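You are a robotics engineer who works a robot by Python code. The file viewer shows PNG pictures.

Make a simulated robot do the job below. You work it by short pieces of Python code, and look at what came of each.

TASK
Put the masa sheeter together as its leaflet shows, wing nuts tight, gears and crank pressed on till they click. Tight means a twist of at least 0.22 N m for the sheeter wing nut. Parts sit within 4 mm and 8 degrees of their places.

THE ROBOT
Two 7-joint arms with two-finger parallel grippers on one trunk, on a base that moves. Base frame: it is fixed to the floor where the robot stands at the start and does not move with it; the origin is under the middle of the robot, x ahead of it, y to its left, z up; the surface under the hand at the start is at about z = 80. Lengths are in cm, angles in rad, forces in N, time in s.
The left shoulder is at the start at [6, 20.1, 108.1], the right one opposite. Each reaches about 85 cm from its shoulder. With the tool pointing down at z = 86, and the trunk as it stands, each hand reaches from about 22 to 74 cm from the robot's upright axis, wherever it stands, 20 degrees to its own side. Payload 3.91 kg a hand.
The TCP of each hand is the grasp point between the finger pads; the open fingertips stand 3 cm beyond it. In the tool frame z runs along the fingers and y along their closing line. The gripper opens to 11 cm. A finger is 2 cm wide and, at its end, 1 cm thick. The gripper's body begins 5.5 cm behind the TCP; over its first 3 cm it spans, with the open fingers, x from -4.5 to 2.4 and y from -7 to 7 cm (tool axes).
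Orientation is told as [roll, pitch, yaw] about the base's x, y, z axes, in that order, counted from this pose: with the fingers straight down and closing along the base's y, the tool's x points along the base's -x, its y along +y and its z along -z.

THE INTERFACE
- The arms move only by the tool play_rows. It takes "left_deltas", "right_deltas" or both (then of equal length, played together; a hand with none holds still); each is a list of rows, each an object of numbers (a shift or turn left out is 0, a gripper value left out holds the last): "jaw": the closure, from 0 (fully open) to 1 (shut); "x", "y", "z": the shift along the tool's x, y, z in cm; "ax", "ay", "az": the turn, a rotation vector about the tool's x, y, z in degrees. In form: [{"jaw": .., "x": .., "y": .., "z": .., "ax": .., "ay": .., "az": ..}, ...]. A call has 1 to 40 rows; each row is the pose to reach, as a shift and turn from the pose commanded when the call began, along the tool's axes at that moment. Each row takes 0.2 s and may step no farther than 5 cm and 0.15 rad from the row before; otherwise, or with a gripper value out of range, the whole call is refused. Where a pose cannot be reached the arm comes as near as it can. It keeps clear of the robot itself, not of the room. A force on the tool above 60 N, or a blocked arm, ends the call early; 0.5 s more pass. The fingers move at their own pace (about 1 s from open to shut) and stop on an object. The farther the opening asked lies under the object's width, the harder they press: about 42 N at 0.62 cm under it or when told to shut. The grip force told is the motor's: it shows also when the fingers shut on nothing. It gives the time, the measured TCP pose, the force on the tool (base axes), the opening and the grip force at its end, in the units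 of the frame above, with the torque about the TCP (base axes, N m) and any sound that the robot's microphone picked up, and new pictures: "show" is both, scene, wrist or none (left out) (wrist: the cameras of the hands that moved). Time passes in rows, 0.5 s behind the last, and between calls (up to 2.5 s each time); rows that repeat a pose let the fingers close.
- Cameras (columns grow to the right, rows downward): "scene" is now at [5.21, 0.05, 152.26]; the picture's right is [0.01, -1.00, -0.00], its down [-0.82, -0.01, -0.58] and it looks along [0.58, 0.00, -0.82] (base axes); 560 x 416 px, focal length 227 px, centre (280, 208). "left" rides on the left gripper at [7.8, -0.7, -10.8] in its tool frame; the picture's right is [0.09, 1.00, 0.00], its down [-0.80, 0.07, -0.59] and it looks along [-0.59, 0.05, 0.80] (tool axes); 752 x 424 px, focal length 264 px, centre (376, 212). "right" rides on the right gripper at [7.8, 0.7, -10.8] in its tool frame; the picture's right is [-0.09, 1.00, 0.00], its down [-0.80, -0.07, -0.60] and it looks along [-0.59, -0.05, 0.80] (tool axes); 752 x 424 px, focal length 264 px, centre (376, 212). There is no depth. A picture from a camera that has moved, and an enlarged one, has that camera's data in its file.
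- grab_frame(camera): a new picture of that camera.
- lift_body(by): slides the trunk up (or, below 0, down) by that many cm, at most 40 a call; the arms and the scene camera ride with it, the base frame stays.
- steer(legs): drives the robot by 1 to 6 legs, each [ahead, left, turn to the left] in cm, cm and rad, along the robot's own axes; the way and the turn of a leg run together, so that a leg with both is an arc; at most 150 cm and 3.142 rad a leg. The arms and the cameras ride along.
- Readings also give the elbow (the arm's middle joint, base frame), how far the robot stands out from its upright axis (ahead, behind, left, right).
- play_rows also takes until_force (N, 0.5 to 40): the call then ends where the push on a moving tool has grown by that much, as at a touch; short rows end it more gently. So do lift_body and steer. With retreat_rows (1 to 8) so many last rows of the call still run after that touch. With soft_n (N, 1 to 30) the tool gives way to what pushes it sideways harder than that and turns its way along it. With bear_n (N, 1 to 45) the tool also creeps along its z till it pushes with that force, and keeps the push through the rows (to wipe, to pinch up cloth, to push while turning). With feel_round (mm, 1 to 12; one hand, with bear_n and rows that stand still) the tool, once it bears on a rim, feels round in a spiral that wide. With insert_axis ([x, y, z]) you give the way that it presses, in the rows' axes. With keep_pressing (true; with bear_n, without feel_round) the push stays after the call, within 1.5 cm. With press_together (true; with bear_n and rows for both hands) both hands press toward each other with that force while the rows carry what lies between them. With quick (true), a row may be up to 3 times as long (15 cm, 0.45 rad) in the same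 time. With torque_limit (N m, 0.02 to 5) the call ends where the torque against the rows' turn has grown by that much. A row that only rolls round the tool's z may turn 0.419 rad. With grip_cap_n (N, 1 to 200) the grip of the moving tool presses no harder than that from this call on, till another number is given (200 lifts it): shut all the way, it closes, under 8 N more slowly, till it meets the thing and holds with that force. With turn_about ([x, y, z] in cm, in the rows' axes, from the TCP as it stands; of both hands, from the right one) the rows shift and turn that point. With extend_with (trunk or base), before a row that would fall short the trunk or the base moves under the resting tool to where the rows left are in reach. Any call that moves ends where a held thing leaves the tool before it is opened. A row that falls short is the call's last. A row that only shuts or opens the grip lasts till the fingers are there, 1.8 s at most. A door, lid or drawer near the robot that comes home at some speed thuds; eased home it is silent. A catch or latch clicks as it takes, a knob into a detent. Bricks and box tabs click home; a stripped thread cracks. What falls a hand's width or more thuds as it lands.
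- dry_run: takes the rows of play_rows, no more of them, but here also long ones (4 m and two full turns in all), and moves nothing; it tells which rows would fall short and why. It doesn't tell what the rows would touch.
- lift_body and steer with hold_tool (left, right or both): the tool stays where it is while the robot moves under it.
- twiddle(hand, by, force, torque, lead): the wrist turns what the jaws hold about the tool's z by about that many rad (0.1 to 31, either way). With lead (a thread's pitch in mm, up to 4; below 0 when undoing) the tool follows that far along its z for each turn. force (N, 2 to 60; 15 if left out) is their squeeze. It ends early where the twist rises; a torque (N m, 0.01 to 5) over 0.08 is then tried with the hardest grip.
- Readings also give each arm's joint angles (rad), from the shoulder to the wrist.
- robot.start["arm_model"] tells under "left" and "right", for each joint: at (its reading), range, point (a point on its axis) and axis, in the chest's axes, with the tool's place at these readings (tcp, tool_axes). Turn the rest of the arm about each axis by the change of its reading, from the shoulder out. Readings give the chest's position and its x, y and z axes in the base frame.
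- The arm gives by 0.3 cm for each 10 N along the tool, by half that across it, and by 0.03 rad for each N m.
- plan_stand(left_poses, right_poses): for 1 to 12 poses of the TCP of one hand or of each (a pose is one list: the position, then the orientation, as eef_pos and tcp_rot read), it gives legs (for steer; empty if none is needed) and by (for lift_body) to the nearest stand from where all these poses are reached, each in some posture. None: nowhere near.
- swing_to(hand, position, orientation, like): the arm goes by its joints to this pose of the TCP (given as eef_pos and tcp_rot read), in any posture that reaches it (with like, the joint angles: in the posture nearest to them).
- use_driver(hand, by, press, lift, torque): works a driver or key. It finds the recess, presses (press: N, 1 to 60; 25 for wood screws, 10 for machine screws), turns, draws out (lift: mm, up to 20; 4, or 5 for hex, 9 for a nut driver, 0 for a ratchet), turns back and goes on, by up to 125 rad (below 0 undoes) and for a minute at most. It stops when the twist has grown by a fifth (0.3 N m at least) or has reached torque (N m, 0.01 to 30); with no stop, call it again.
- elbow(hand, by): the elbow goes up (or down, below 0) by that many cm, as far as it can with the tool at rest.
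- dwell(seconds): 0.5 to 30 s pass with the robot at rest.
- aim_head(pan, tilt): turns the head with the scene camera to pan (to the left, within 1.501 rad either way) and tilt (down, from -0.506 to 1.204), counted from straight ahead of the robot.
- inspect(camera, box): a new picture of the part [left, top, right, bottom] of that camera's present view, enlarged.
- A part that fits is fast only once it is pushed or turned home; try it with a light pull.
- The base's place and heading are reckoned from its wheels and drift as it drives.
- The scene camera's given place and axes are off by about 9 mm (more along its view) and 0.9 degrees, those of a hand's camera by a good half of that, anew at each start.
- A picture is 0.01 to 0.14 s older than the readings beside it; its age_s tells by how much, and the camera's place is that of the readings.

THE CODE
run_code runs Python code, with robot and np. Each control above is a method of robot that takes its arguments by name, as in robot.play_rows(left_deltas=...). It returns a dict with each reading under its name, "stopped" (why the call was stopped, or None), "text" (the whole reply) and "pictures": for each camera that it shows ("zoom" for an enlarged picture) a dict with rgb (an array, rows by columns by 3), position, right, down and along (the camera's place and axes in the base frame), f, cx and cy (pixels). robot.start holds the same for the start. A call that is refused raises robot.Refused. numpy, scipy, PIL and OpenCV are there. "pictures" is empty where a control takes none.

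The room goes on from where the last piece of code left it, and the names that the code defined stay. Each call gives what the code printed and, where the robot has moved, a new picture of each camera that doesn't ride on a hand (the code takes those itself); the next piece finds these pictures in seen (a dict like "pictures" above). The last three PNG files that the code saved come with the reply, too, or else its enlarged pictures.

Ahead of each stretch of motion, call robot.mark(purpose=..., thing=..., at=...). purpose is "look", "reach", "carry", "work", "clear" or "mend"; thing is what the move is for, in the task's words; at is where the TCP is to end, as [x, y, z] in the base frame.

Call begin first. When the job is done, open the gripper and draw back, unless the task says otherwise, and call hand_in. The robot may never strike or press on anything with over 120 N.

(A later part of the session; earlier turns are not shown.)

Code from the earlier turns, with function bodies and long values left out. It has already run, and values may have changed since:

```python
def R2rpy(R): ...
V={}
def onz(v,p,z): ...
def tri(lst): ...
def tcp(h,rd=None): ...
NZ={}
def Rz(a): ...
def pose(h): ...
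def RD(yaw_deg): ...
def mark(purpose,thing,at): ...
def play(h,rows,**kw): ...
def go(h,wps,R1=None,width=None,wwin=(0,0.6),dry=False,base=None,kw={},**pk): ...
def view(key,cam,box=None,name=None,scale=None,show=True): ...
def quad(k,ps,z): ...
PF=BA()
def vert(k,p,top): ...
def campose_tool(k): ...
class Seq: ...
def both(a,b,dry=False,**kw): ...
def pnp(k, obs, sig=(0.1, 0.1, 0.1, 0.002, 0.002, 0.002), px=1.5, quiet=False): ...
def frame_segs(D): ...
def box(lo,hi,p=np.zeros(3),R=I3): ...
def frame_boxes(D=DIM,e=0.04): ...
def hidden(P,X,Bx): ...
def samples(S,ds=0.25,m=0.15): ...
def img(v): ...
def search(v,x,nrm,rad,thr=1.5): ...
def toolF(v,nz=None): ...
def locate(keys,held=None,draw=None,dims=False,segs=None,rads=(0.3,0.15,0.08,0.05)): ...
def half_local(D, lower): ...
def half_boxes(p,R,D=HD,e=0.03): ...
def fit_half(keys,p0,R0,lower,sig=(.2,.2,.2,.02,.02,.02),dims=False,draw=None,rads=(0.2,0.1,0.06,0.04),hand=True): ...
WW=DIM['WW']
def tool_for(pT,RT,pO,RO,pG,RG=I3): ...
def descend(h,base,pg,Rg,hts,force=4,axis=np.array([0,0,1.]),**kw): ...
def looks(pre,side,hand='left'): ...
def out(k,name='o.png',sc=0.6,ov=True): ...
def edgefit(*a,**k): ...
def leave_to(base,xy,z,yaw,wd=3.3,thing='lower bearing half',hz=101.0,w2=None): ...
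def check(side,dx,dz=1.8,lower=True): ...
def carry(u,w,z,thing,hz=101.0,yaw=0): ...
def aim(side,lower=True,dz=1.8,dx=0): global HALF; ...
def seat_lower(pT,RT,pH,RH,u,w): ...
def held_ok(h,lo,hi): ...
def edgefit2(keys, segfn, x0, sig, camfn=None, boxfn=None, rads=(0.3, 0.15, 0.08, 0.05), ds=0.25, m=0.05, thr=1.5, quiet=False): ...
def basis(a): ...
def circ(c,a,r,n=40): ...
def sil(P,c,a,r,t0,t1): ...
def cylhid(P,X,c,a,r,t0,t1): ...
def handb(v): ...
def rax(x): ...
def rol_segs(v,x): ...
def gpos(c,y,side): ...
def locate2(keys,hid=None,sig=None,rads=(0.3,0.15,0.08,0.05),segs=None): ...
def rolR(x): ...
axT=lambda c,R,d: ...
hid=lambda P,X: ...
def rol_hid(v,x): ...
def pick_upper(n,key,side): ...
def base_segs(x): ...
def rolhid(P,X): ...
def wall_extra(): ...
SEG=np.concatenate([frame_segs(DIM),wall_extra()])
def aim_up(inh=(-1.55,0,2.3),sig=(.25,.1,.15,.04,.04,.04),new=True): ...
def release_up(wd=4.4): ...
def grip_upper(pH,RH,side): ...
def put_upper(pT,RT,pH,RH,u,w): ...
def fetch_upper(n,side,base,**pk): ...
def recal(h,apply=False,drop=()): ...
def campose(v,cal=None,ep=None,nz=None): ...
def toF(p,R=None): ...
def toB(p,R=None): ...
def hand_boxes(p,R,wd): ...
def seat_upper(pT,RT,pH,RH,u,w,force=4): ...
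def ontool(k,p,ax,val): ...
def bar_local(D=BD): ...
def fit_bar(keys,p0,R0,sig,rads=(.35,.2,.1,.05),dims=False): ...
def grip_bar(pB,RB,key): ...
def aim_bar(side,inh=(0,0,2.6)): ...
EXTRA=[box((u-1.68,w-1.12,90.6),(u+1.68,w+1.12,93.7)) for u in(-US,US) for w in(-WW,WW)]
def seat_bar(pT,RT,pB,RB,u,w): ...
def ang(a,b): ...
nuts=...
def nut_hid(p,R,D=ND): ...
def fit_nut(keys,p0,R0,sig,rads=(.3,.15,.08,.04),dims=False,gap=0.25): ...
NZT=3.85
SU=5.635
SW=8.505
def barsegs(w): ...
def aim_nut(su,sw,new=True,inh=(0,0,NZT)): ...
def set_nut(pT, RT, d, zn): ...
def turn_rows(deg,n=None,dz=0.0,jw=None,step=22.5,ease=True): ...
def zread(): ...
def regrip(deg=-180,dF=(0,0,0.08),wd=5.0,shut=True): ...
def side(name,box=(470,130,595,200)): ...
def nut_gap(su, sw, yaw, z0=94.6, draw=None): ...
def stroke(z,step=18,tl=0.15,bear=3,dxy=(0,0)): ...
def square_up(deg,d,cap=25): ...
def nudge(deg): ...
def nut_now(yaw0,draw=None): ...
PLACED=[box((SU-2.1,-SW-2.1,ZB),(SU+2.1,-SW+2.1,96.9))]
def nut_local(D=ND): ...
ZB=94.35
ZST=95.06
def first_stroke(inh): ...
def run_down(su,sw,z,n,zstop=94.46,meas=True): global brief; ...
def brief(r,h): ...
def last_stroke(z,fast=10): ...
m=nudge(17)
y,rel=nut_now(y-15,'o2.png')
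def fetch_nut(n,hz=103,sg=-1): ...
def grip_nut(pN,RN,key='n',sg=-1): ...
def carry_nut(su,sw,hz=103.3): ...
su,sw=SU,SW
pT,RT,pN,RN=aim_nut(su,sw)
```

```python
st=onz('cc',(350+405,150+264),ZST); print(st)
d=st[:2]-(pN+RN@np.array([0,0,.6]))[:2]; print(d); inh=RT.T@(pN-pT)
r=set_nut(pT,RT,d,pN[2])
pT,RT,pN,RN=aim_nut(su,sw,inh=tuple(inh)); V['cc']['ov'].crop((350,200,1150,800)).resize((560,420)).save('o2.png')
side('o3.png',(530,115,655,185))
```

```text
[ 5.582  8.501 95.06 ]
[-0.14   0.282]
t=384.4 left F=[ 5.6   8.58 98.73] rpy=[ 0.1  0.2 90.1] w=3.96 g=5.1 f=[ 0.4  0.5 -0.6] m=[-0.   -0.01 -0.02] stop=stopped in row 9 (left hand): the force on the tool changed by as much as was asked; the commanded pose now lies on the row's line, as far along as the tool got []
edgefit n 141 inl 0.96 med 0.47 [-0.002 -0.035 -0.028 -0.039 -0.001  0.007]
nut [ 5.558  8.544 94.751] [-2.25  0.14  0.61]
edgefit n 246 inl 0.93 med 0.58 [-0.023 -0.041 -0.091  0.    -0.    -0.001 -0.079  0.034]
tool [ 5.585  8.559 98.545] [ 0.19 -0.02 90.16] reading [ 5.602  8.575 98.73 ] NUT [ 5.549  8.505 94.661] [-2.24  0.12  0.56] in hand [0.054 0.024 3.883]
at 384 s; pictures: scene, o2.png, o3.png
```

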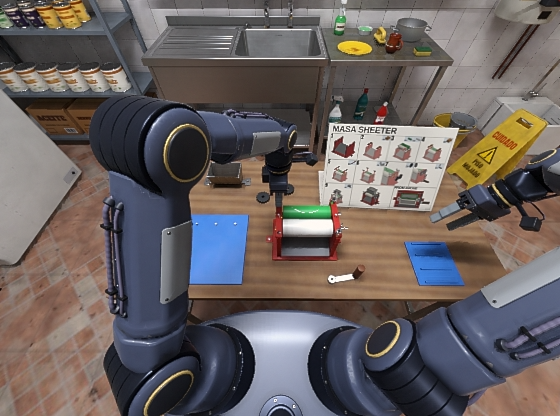

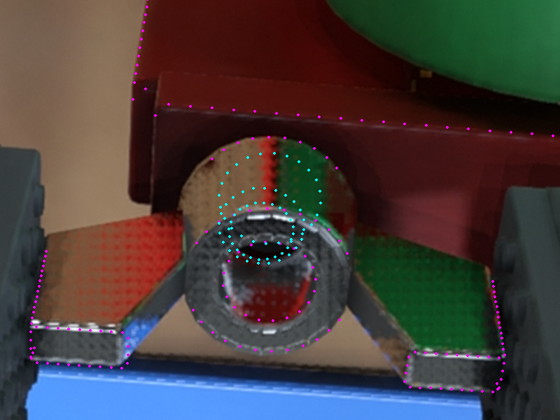

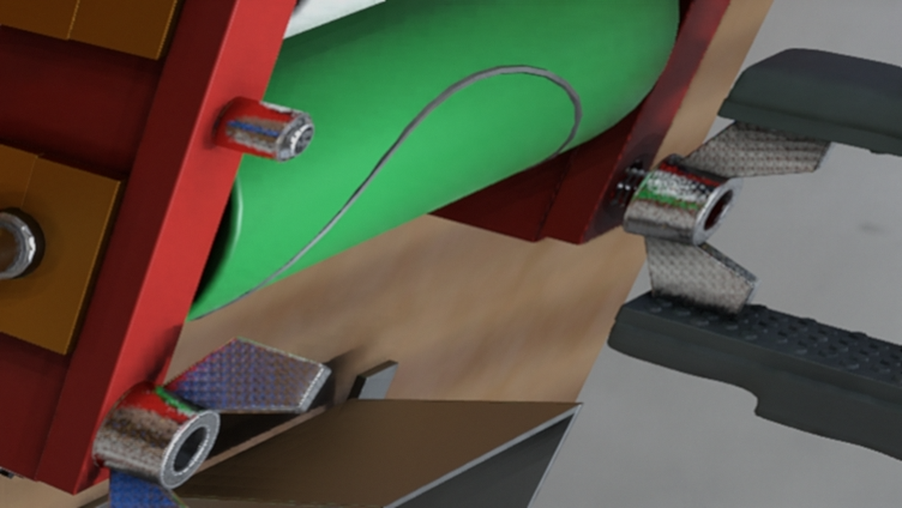

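```python
_fn=fit_nut
def fit_nut(*a,**k):
    import io,contextlib
    with contextlib.redirect_stdout(io.StringIO()): return _fn(*a,**k)
dxy=first_stroke((0.02,0,0))
z=nut_gap(su,sw,0,94.8,'o.png'); print('z',z)
r=stroke(z,dxy=dxy); z=nut_gap(su,sw,0,z-.06,'o2.png'); print('z',z)
```

```text
t=387.4 left F=[ 5.6   8.64 98.58] rpy=[ -0.2  -0.1 -90.3] w=3.96 g=5.0 f=[-0.4  1.2  2.7] m=[-0.03 -0.01  0.03] stop=None []
z 94.73321040153238
t=391.7 left F=[ 5.6   8.67 98.54] rpy=[ 0.   0.1 90. ] w=3.96 g=10.0 f=[ 0.3 -0.6  0.4] m=[-0.04  0.02  0.02] stop=None []
t=394.4 left F=[ 5.6   8.6  98.47] rpy=[  0.3  -0.3 -90.3] w=3.96 g=9.3 f=[3.2 0.1 4. ] m=[-0.   -0.01  0.  ] stop=None []
z 94.67492090322781
at 394 s; pictures: scene, o.png, o2.png
```

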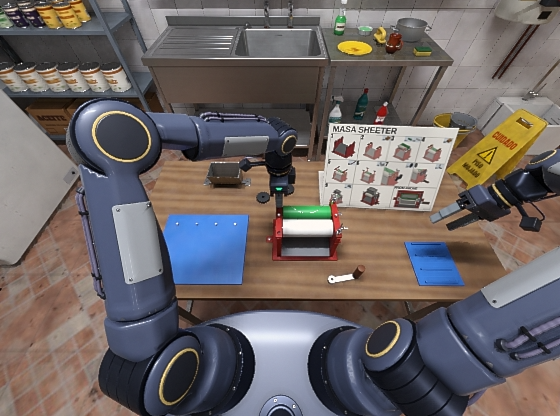

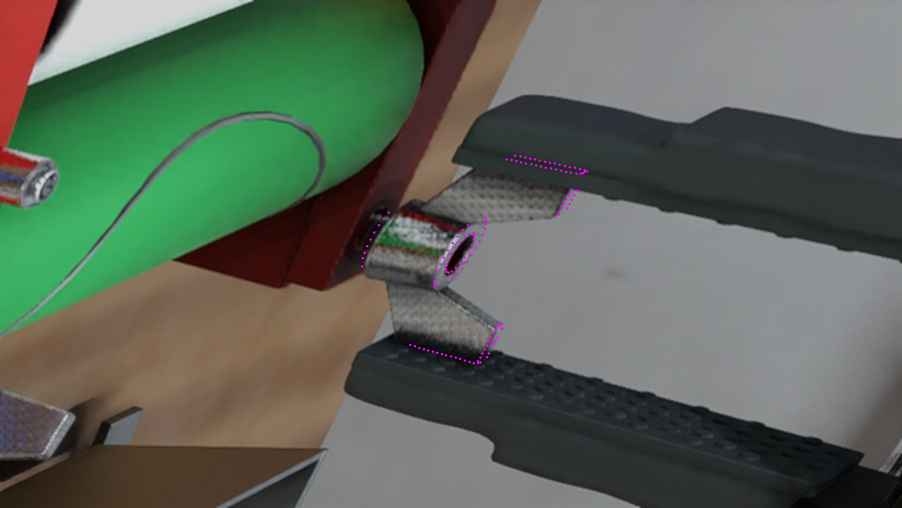

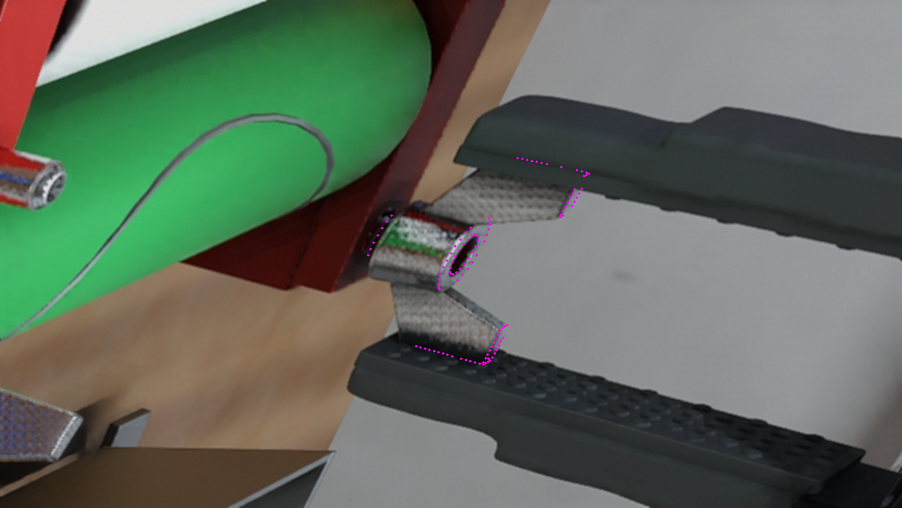

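```python
z,st=run_down(su,sw,z,5,zstop=94.3)
```

```text
t=399.3 left F=[ 5.66  8.59 98.52] rpy=[-0.2  0.1 90.3] w=3.96 g=10.4 f=[2.7 0.2 2.4] m=[ 0.   -0.02 -0.01] stop=None []
t=401.9 left F=[ 5.58  8.64 98.51] rpy=[  0.3   0.  -90.1] w=3.96 g=10.3 f=[2.2 2.8 3.6] m=[0.06 0.07 0.03] stop=None []
z 94.607
t=406.9 left F=[ 5.47  8.59 98.31] rpy=[-0.2  0.2 90.1] w=3.95 g=5.5 f=[ 0.5  0.5 -0.6] m=[-0.02 -0.04 -0.01] stop=None []
t=409.6 left F=[ 5.64  8.51 98.27] rpy=[ -0.3   0.  -89.9] w=3.97 g=5.8 f=[-0.7  2.4  3.5] m=[0.05 0.01 0.05] stop=None []
z 94.523
t=414.1 left F=[ 5.62  8.55 98.27] rpy=[-0.1  0.5 90. ] w=3.94 g=7.8 f=[ 1.4 -0.3  0.1] m=[-0.02 -0.02  0.  ] stop=None []
t=416.8 left F=[ 5.61  8.49 98.22] rpy=[ -0.1  -0.3 -90. ] w=3.94 g=8.1 f=[ 0.4 -0.1  1.4] m=[0.06 0.02 0.  ] stop=None []
z 94.504
t=420.9 left F=[ 5.61  8.48 98.2 ] rpy=[ 0.2  0.3 90.2] w=3.96 g=5.1 f=[ 1.6  0.6 -0.5] m=[ 0.01 -0.01 -0.01] stop=None []
t=423.5 left F=[ 5.55  8.42 98.1 ] rpy=[ -0.1  -0.1 -90.2] w=3.96 g=4.6 f=[-0.7  0.2  4. ] m=[-0.02 -0.03  0.04] stop=None []
z 94.4
t=427.7 left F=[ 5.66  8.42 98.05] rpy=[-0.   0.3 90.2] w=3.96 g=6.1 f=[ 1.6 -2.2  0.4] m=[-0.01 -0.08 -0.03] stop=None []
t=430.4 left F=[ 5.67  8.61 97.98] rpy=[ -0.1  -0.4 -90.1] w=3.96 g=5.8 f=[-0.5  3.   3.8] m=[0.07 0.01 0.04] stop=None []
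z 94.339
at 430 s; pictures: scene, o.png
```

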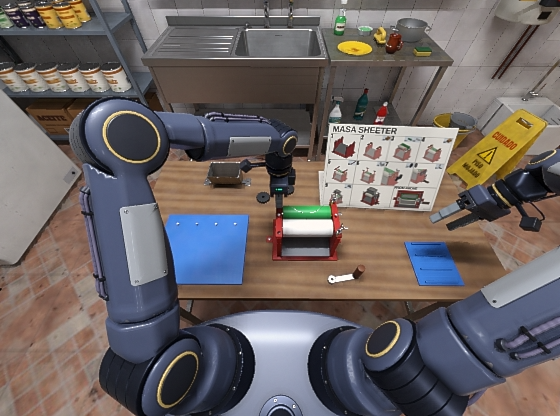

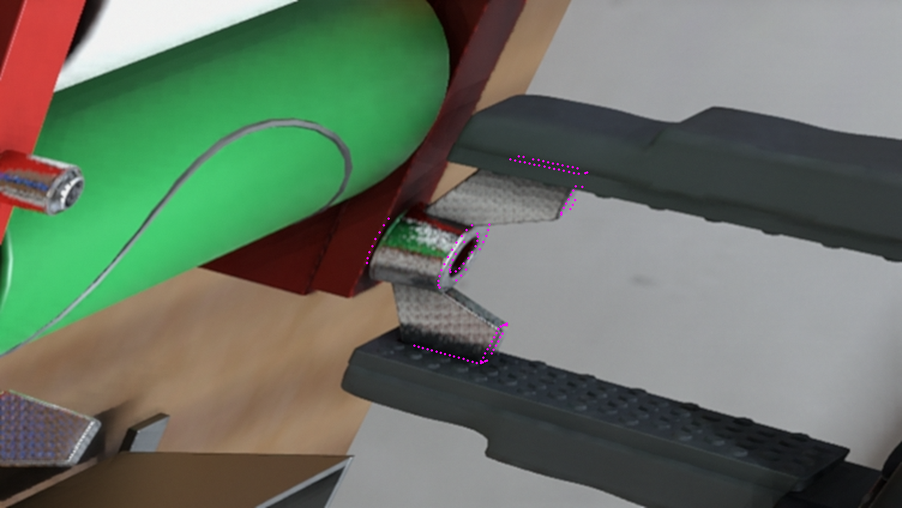

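```python
def finish(z,fast=8):
    r=last_stroke(z,fast)
    y,rel=nut_now(np.degrees(R2rpy(pose('left')[1])[2])-90-5)
    if r['stopped'] and 'torque' in r['stopped']:
        m=nudge(17); y,rel=nut_now(y-11,'o2.png'); print('twist',m)
finish(94.42)
```

```text
nut yaw -0.6 hand minus nut 0.3 in hand [-0.044  0.024  3.583]
t=435.0 left F=[ 5.65  8.44 98.08] rpy=[-0.1  0.4 96.9] w=3.89 g=41.7 f=[ 3.8 -0.2  0.5] m=[-0.07  0.05  0.  ] stop=None []
t=443.4 left F=[ 5.5   8.63 98.07] rpy=[  -0.1   -0.1 -101.3] w=3.89 g=41.3 f=[-0.4  0.   0.4] m=[-0.03 -0.08 -0.17] stop=stopped in row 35 (left hand): the torque grew by the amount asked; the commanded pose is now the measured one []
nut yaw 166.3 hand minus nut 2.3 in hand [-0.065  0.004  3.582]
t=445.6 left F=[ 5.52  8.63 98.07] rpy=[  -0.2   -0.3 -117.1] w=3.89 g=41.9 f=[2.7 0.6 0.4] m=[-0.02 -0.05  0.47] stop=None []
nut yaw 154.4 hand minus nut -1.6 in hand [-0.083  0.002  3.608]
twist 0.47
at 446 s; pictures: scene, o2.png
```

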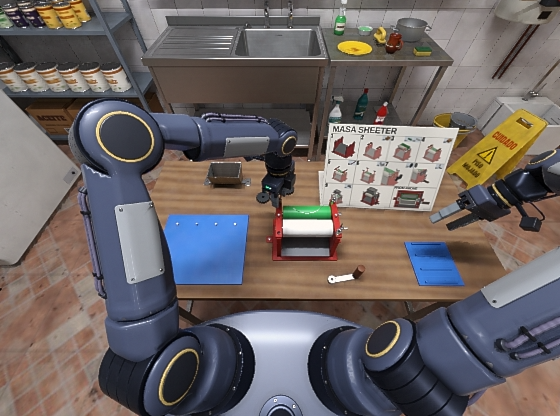

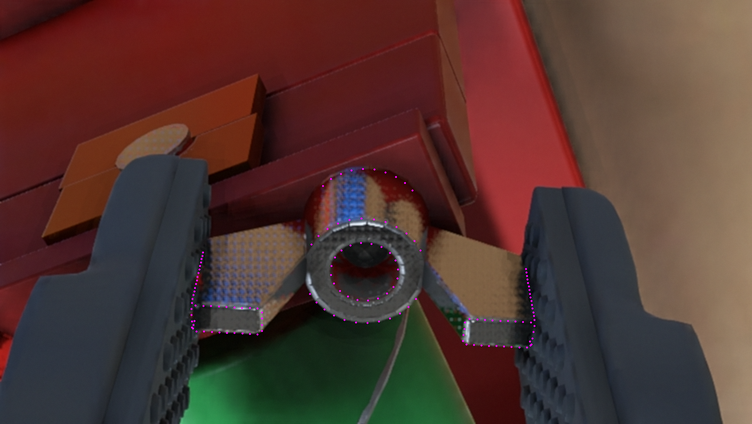

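```python
PLACED.append(box((SU-2.1,SW-2.1,ZB),(SU+2.1,SW+2.1,96.9)))
mark('clear','wing nut',pose('left')[0]); Seq('left').grip(5.0).run()
def fetch_nut(n,hz=103,sg=-1):
    c=PF[n]; y=nuts[n]; s=Seq('left'); mark('reach','wing nut',[c[0],c[1],84.45])
    s.to([[s.p[0],s.p[1],hz],[(s.p[0]+c[0])/2,min(c[1]-6,22),hz],[c[0],c[1],96],[c[0],c[1],88]],RD(sg*90+y),blend=[2.5,6,4.5],rwin=(0.2,0.92),rstep=.145); s.run()
    view('n','left',[300,110,450,220],scale=2,show=False)
    pN,RN=fit_nut(['n'],np.array([c[0],c[1],80.65]),Rz(np.radians(y)),[.25,.25,.08,.002,.002,.04],rads=(.3,.2,.12,.07,.04)); out('n','o.png',.5); print(toolF(V['n'])[0],pN); return pN,RN
pN,RN=fetch_nut('n4')
```

```text
t=446.5 left F=[ 5.55  8.55 98.1 ] rpy=[  -0.2    0.  -117.8] w=4.97 g=0.1 f=[-0.4  0.6  0.1] m=[0. 0. 0.] stop=None []
t=450.8 left F=[-10.79  46.79  87.6 ] rpy=[  0.1  -0.3 -90.8] w=4.97 g=0.1 f=[1.  0.5 0. ] m=[-0.02 -0.01 -0.03] stop=None []
[-11.061  46.827  87.755] [-11.195  46.645  80.581]
at 451 s; pictures: scene, o.png
```

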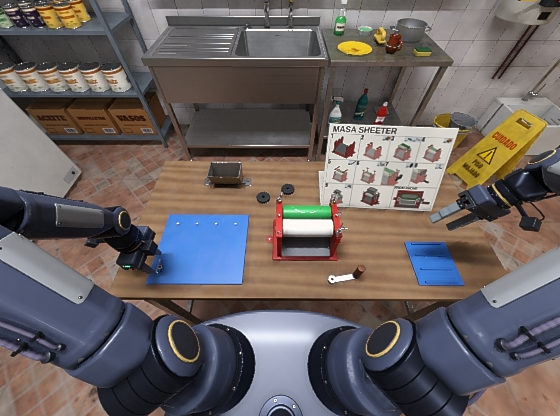

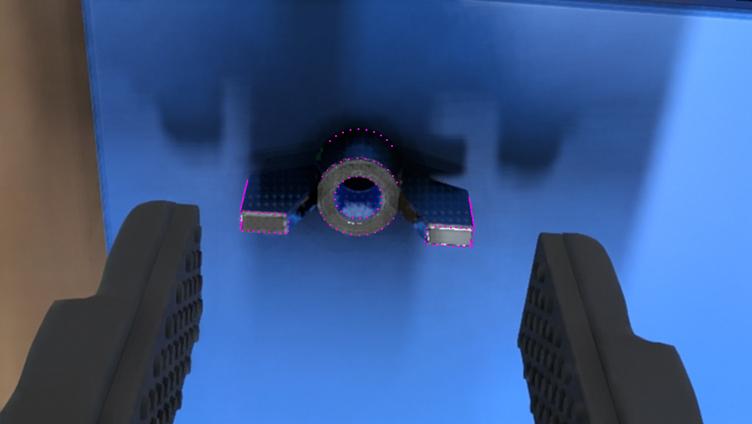

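```python
grip_nut(pN,RN)
su,sw=-SU,SW
y0=np.degrees(R2rpy(pose('left')[1])[2]); yt=min(90,y0+178.5); print(y0,yt)
a=Seq('left'); mark('carry','wing nut',[su,sw,98.9])
a.to([a.p+[0,0,11],[(a.p[0]+su)/2,20,103.3],[su,sw,103.3],[su,sw,100.9]],RD(yt),blend=[6,6,2.3],rwin=(0.08,0.98),rstep=.145)
print([round(np.degrees(R2rpy(R)[2])) for p,R in a.seq[::4]]); a.run()
pT,RT,pN,RN=aim_nut(su,sw); out('ca','o.png',.6); V['cc']['ov'].crop((350,150,1150,750)).save('o2.png')
```

```text
t=453.6 left F=[-11.13  46.45  84.58] rpy=[  0.1   0.2 -90.8] w=3.96 g=7.6 f=[ 0.1 -0.8  2.2] m=[-0.01  0.02  0.  ] stop=None []
-90.75108109905848 87.74891890094152
[-91, -87, -67, -34, -1, 32, 65, 85]
t=460.3 left F=[ -5.51   8.41 100.75] rpy=[ 0.3 -0.2 87.8] w=3.96 g=7.0 f=[-0.3 -0.4  0. ] m=[0.01 0.01 0.02] stop=None []
edgefit n 214 inl 0.99 med 0.59 [ 0.023 -0.111 -0.145 -0.     0.001  0.007 -0.096  0.008]
tool [ -5.447   8.31  100.649] [ 0.08 -0.32 88.05] reading [ -5.508   8.406 100.75 ] NUT [-5.477  8.255 96.676] [-0.2  -0.06 -1.5 ] in hand [0.079 0.022 3.973]
at 460 s; pictures: scene, o.png, o2.png
```

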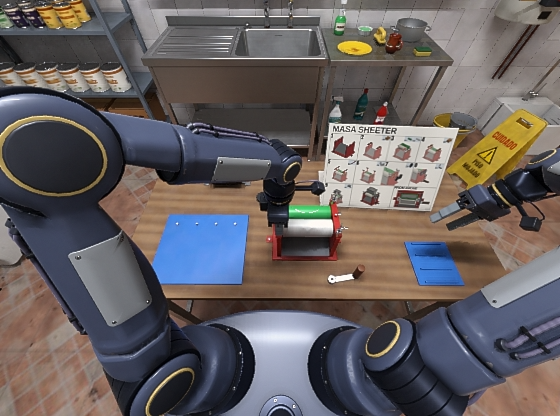

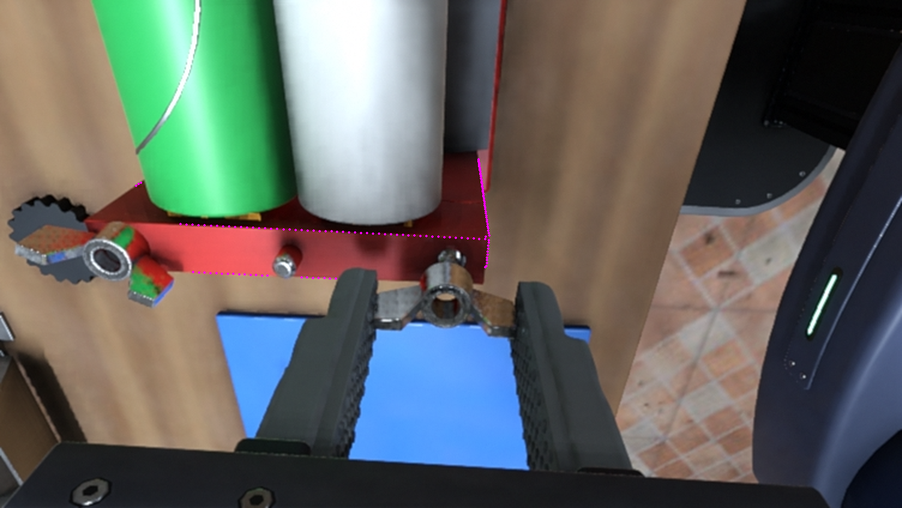

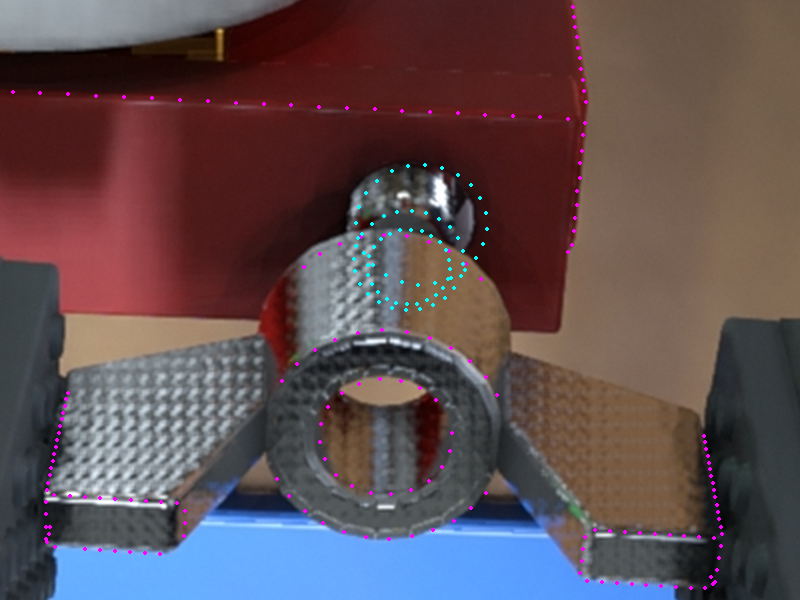

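```python
st=onz('cc',(350+402,150+255),ZST); print(st)
d=st[:2]-(pN+RN@np.array([0,0,.6]))[:2]; d[1]+=0.02; print(d); inh=RT.T@(pN-pT)
r=set_nut(pT,RT,d,pN[2])
pT,RT,pN,RN=aim_nut(su,sw,inh=tuple(inh)); V['cc']['ov'].crop((350,200,1150,800)).resize((560,420)).save('o2.png')
side('o3.png',(545,55,670,125))
```

```text
[-5.581  8.409 95.06 ]
[-0.103  0.172]
t=463.1 left F=[-5.52  8.66 98.83] rpy=[ 0.2  0.3 87.7] w=3.96 g=7.4 f=[-0.2 -0.2 -0.2] m=[-0.01  0.03 -0.04] stop=stopped in row 11 (left hand): the force on the tool changed by as much as was asked; the commanded pose now lies on the row's line, as far along as the tool got []
edgefit n 146 inl 0.97 med 0.62 [ 0.015 -0.059 -0.076 -0.    -0.     0.    -0.142 -0.082]
tool [-5.596  8.741 98.863] [ 0.25  0.18 87.68] reading [-5.519  8.659 98.83 ] NUT [-5.643  8.622 94.854] [-2.16  0.23 -1.  ] in hand [0.108 0.025 4.01 ]
at 463 s; pictures: scene, o2.png, o3.png
```

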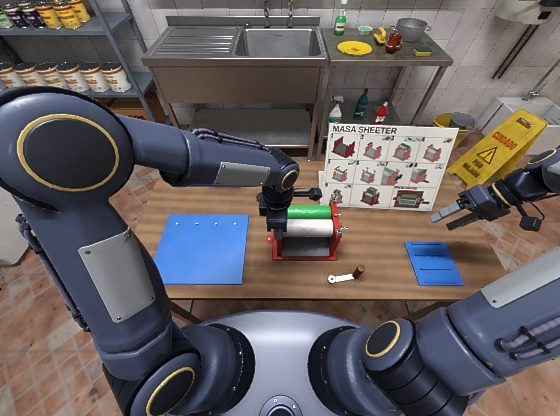

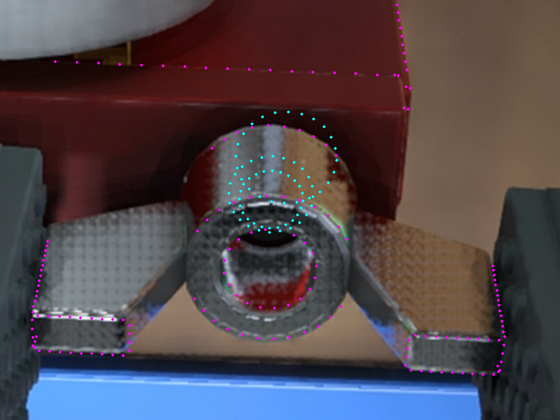

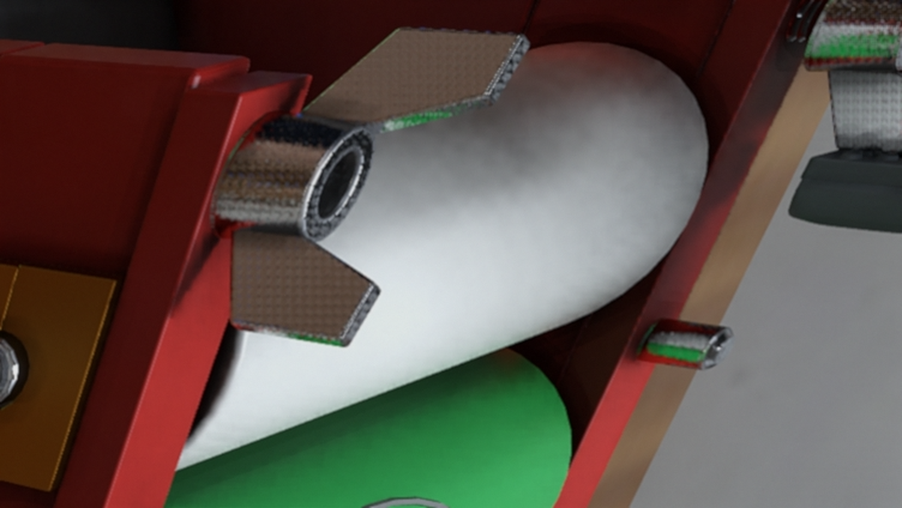

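```python
dxy=first_stroke((0.06,0,0))
z=nut_gap(su,sw,0,94.8,'o.png'); print('z',z)
r=stroke(z,dxy=dxy); z=nut_gap(su,sw,0,z-.06,'o2.png'); print('z',z)
```

```text
t=466.1 left F=[-5.54  8.51 98.75] rpy=[ -0.5  -0.3 -92.4] w=3.96 g=7.8 f=[-2.1 -2.9  1.9] m=[-0.02  0.14  0.07] stop=None []
z 94.82755289039524
t=471.1 left F=[-5.58  8.66 98.65] rpy=[ 0.2  0.1 87.9] w=3.96 g=10.1 f=[-3.1 -0.3 -1.4] m=[-0.05  0.02  0.  ] stop=None []
t=473.7 left F=[-5.62  8.43 98.56] rpy=[ -0.5  -0.3 -92.2] w=3.96 g=10.0 f=[-1.8 -1.9  4.3] m=[0.04 0.11 0.06] stop=None []
z 94.7899841677457
at 474 s; pictures: scene, o.png, o2.png
```

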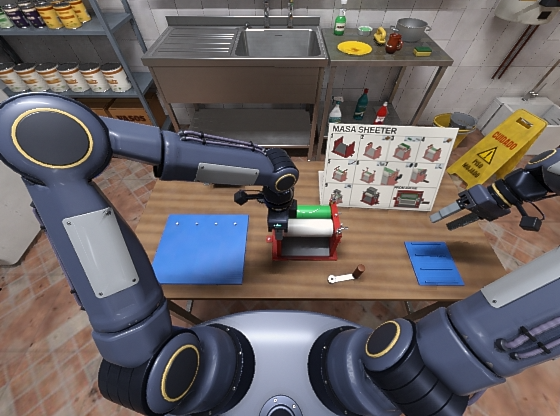

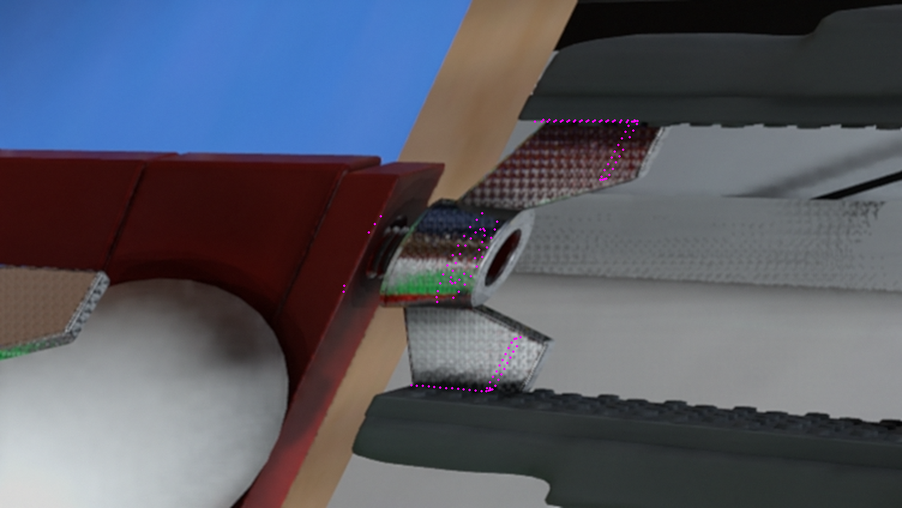

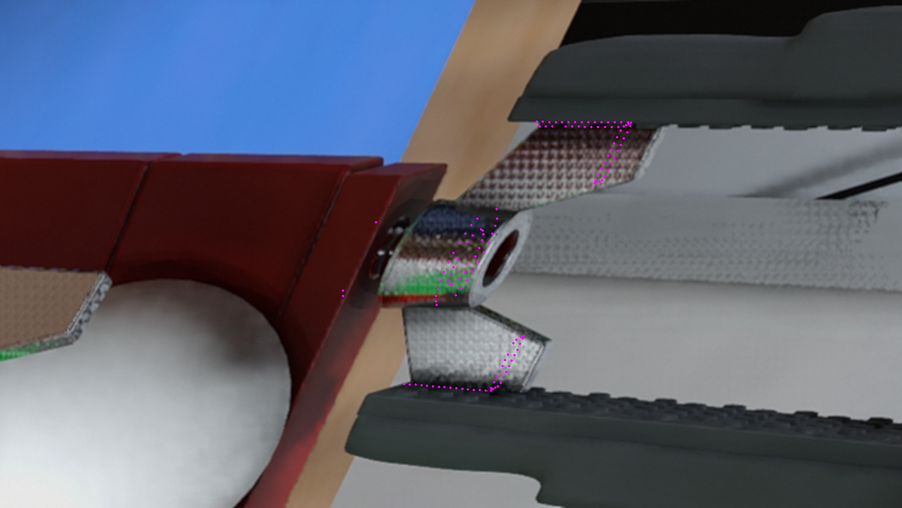

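```python
z=94.73
z,st=run_down(su,sw,z,5,zstop=94.3,meas=False); side('o3.png',(600,25,725,95))
```

```text
t=478.7 left F=[-5.59  8.49 98.51] rpy=[ 0.2  0.1 87.8] w=3.96 g=7.2 f=[-3.8  0.1 -0.1] m=[-0.01  0.    0.02] stop=None []
t=481.4 left F=[-5.57  8.45 98.33] rpy=[ -0.3  -0.3 -92.4] w=3.96 g=7.1 f=[-4.9 -2.9  1.2] m=[-0.05 -0.02  0.04] stop=None []
z 94.668
t=486.6 left F=[-5.58  8.7  98.5 ] rpy=[ 0.3  0.3 88.1] w=3.94 g=15.3 f=[-2.8 -0.3  2.4] m=[-0.01  0.02  0.  ] stop=None []
t=489.2 left F=[-5.56  8.5  98.4 ] rpy=[ -0.2  -0.4 -92.4] w=3.92 g=7.9 f=[-3.5 -1.9  3.8] m=[-0.    0.14  0.02] stop=None []
z 94.605
t=493.7 left F=[-5.56  8.52 98.38] rpy=[ 0.3  0.1 88. ] w=3.96 g=4.9 f=[-1.7  0.2  0. ] m=[ 0.04 -0.   -0.02] stop=None []
t=496.3 left F=[-5.7   8.42 98.35] rpy=[ -0.2  -0.5 -92.1] w=3.96 g=4.9 f=[-0.2  0.2  4.3] m=[ 0.01 -0.    0.  ] stop=None []
z 94.543
t=502.2 left F=[-5.72  8.58 98.22] rpy=[ 0.1  0.4 87.7] w=3.95 g=8.3 f=[-0.3  0.4  0.4] m=[-0.06 -0.07  0.04] stop=None []
t=504.9 left F=[-5.58  8.46 98.22] rpy=[ -0.1  -0.2 -92.1] w=3.95 g=8.5 f=[-1.2 -0.4  5.4] m=[-0.02  0.02  0.09] stop=None []
z 94.48
t=509.9 left F=[-5.58  8.49 98.24] rpy=[ 0.1  0.4 87.7] w=4.0 g=4.8 f=[-3.  -0.2  0.3] m=[-0.06 -0.02  0.02] stop=None []
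t=512.6 left F=[-5.52  8.57 98.21] rpy=[ -0.1  -0.2 -92.2] w=3.96 g=8.7 f=[-3.5  1.2  3.6] m=[0.01 0.14 0.05] stop=None []
z 94.418
at 513 s; pictures: scene, o3.png
```

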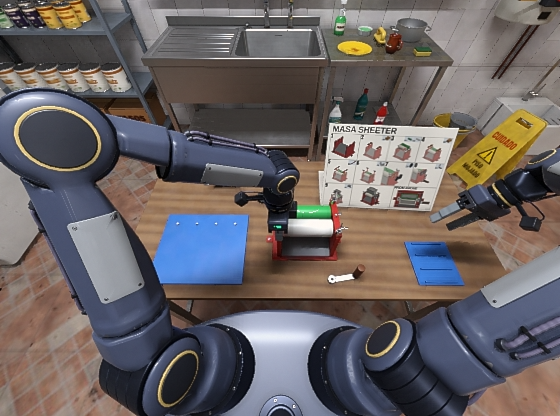

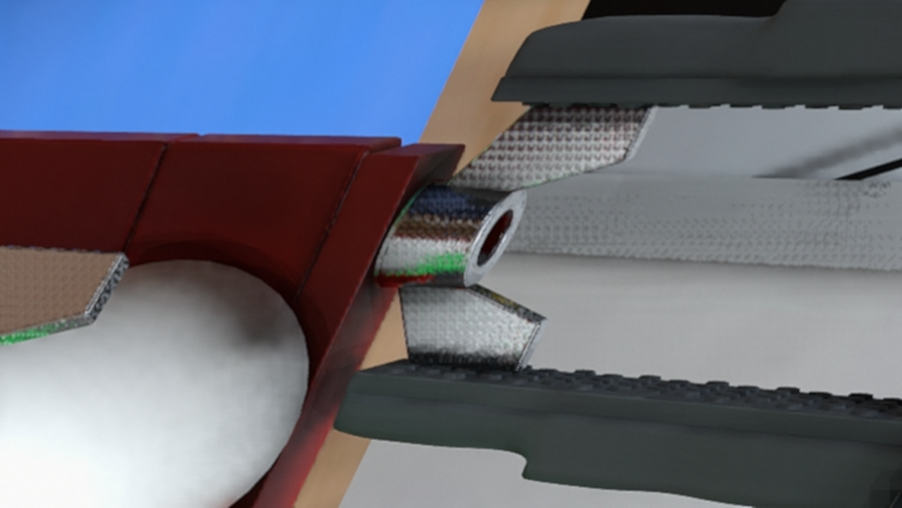

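```python
finish(94.36)
```

```text
nut yaw 1.8 hand minus nut -4.0 in hand [0.072 0.001 3.489]
t=517.2 left F=[-5.59  8.65 97.87] rpy=[ 0.2  0.1 99. ] w=3.84 g=42.4 f=[-3.4 -0.9  0.9] m=[-0.02 -0.12 -0.04] stop=None []
t=525.2 left F=[-5.59  8.5  97.81] rpy=[ -0.2   0.  -99.7] w=3.84 g=41.4 f=[-1.4 -0.4  1.2] m=[-0.09  0.05 -0.16] stop=stopped in row 35 (left hand): the torque grew by the amount asked; the commanded pose is now the measured one []
nut yaw 166.7 hand minus nut 3.7 in hand [-0.102  0.017  3.705]
t=527.4 left F=[-5.57  8.55 97.79] rpy=[   0.    -0.3 -115.2] w=3.87 g=42.0 f=[0.9 0.  0.9] m=[-0.   -0.19  0.34] stop=None []
nut yaw 159.7 hand minus nut -5.1 in hand [-0.027 -0.002  3.704]
twist 0.34
at 527 s; pictures: scene, o2.png
```

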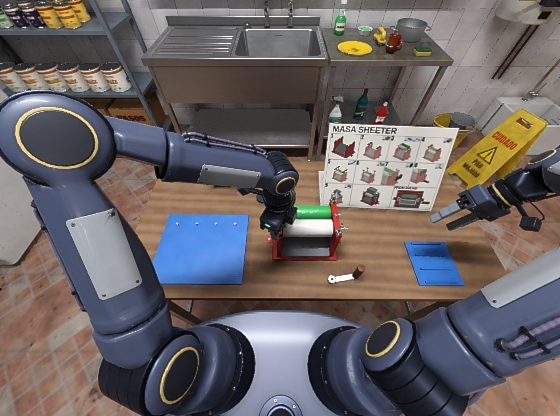

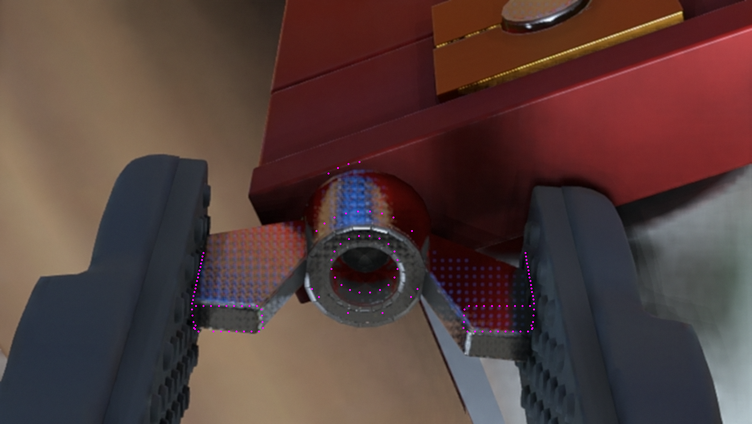

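```python
view('s3','scene',scale=1,show=False)
print('leaflet TL',tri([('s0',(316,95)),('s3',(329,122))]),'BL',onz('s3',(320,204),80),'BR',onz('s3',(434,211),80))
for a,b in [((917,553),(742,632)),((1090,565),(991,618)),((1070,643),(920,741))]: print('hopper',tri([('l2',a),('r2',b)]))
view('sh','scene',[190,140,300,215],show=False); out('sh','o.png',.9)
view('sa','right',[400,50,640,220],scale=2,show=False); out('sa','o2.png',.8)
```

```text
leaflet TL [ 29.656  -8.098 106.493] BL [15.421 -7.422 80.   ] BR [ 12.199 -50.787  80.   ]
hopper [22.569 24.065 87.537]
hopper [22.896 36.465 87.43 ]
hopper [31.52  36.779 86.832]
at 527 s; pictures: o.png, o2.png
```

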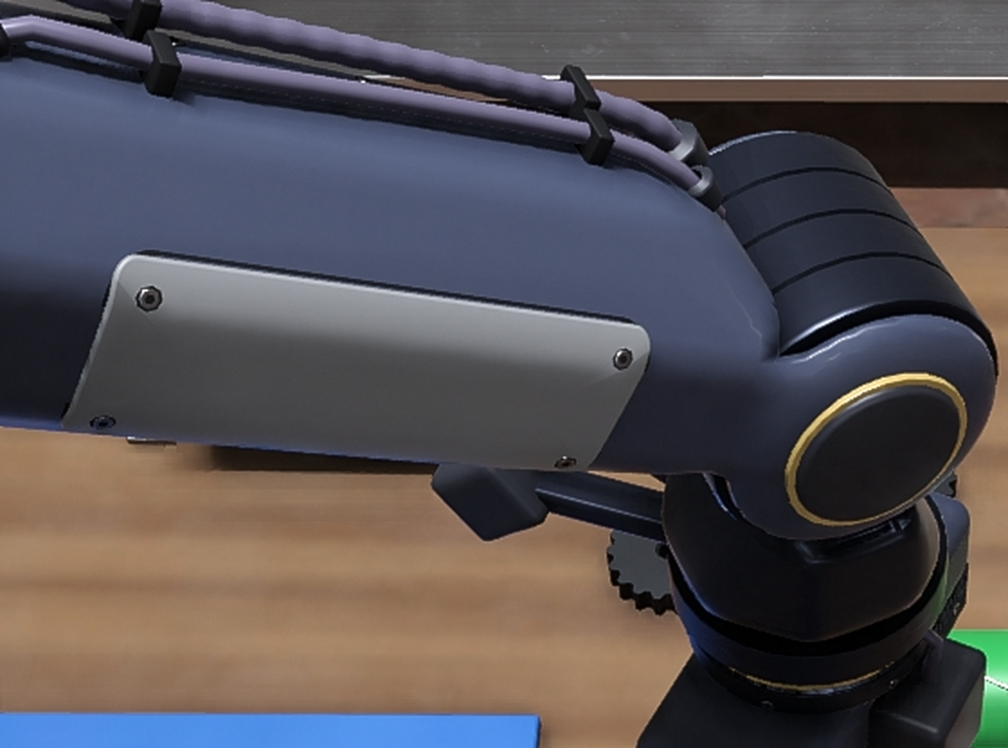

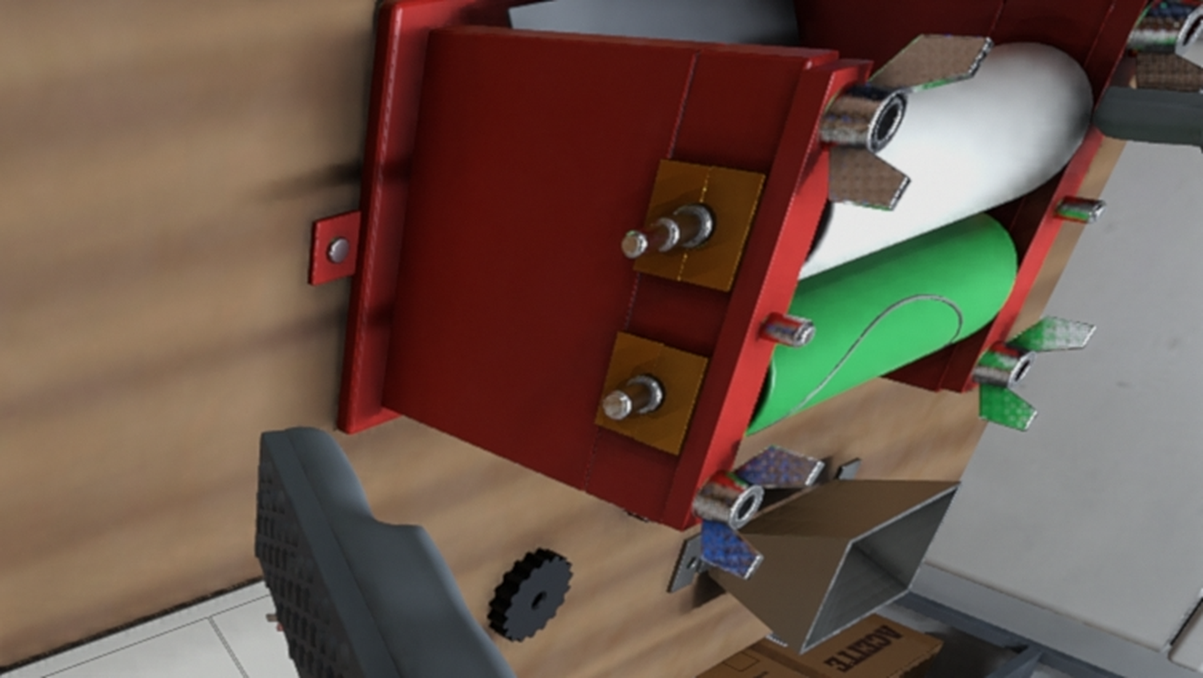

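```python
PLACED.append(box((-SU-2.1,SW-2.1,ZB),(-SU+2.1,SW+2.1,96.9)))
mark('clear','wing nut',pose('left')[0]); Seq('left').grip(5.0).run()
t=Seq('left').to([[-5.6,8.5,103],[27.03,31.2,99],[27.03,31.2,88.3]],RD(-90)); t.dry()
a=Seq('left').to([[-5.6,8.5,103],[5,24,102],[26.5,31.5,99.5],[27.03,31.5,94.5]],RD(-90),blend=[2.5,8,4],rwin=(.2,.9),width=11,w0=.35); a.dry()
mark('reach','hopper',[27.03,31.2,88.3]); a.run()
view('ho','left',scale=1.5,show=False); out('ho','o.png',1)
```

```text
t=528.2 left F=[-5.58  8.53 97.74] rpy=[  -0.2   -0.4 -116. ] w=4.98 g=0.0 f=[-0.1  0.1 -0.7] m=[-0.02  0.01 -0.03] stop=None []
20 every row is in reach
19 every row is in reach
t=533.1 left F=[27.04 31.38 94.87] rpy=[  0.4   0.4 -90.2] w=10.99 g=0.0 f=[0.4 0.1 1.4] m=[-0.02 -0.    0.04] stop=None []
at 533 s; pictures: scene, o.png
```

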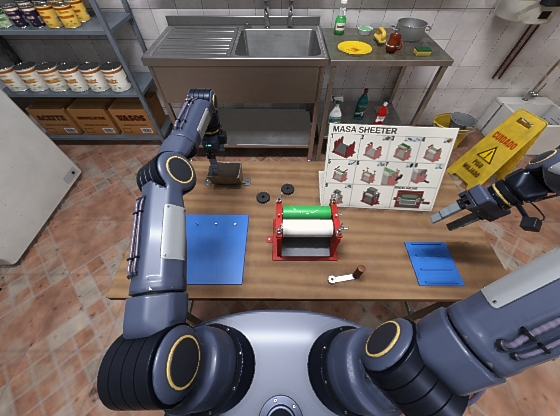

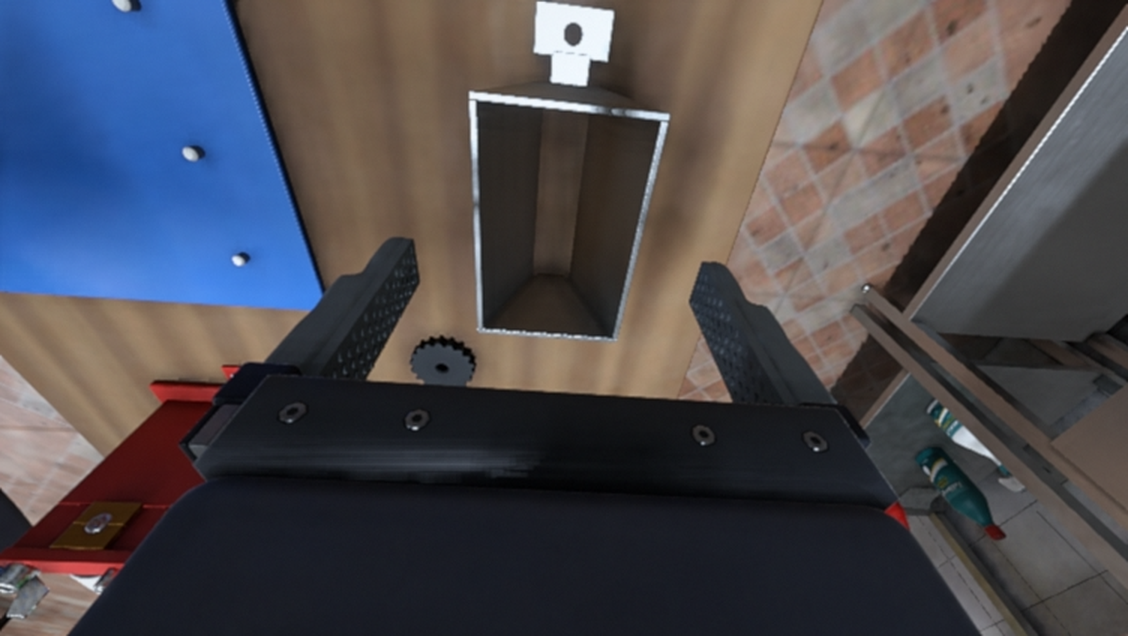

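```python
def locate_full(keys,hid=None,sig=None,rads=(.5,.3,.15,.08,.05),segs=None):
    v0=V[keys[0]]; key=(v0['cam'],v0['t']); ex=[b for b in EXTRA if b[1][0]-b[0][0]<5]+[box((-6.74,w-.86,93.7),(6.74,w+.86,ZB-.04)) for w in(-WW,WW)]+PLACED
    S=np.concatenate([SEG]+([] if segs is None else [segs]))
    for k in keys: V[k].pop('ov',None)
    def bx(v,x):
        b=frame_boxes()+ex+(hand_boxes(*toolF(v,{key:x}),v['rd'][v['cam']+'_gripper_width']) if v['cam']!='scene' else [])
        return lambda P,X: hidden(P,X,b)|rolhid(P,X)|(hid(P,X) if hid else False)
    x=edgefit2(keys,lambda v,x:S,np.zeros(6),sig or [.15]*3+[.002]*3,lambda v,x:campose(v,nz={key:x}),bx,rads=rads,m=.12,ds=.2,thr=1.0); NZ[key]=x
    if v0['cam']!='scene':
        p,R=toolF(v0); print('tool',p,np.degrees(R2rpy(R)).round(2),'reading',toF(*tcp(v0['cam'],v0['rd']))[0]); return p,R
view('sa','right',[430,55,620,190],scale=2,show=False); locate_full(['sa']); view('sb','right',[470,75,595,150],scale=2,show=False)
view('es','scene',[262,190,355,259],show=False); locate_full(['es'],sig=[.1,.1,.1,.002,.002,.002])
out('sa','o.png',.6); out('sb','o2.png',.7); out('es','o3.png',1)
```

```text
edgefit n 203 inl 0.96 med 0.48 [ 0.093 -0.065 -0.135  0.     0.002  0.001]
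tool [ -4.664 -37.076 100.697] [30.08 -0.01  0.42] reading [ -4.777 -37.16  100.73 ]
edgefit n 204 inl 0.93 med 0.43 [-0.016  0.002 -0.006  0.001 -0.    -0.001]
at 533 s; pictures: o.png, o2.png, o3.png
```

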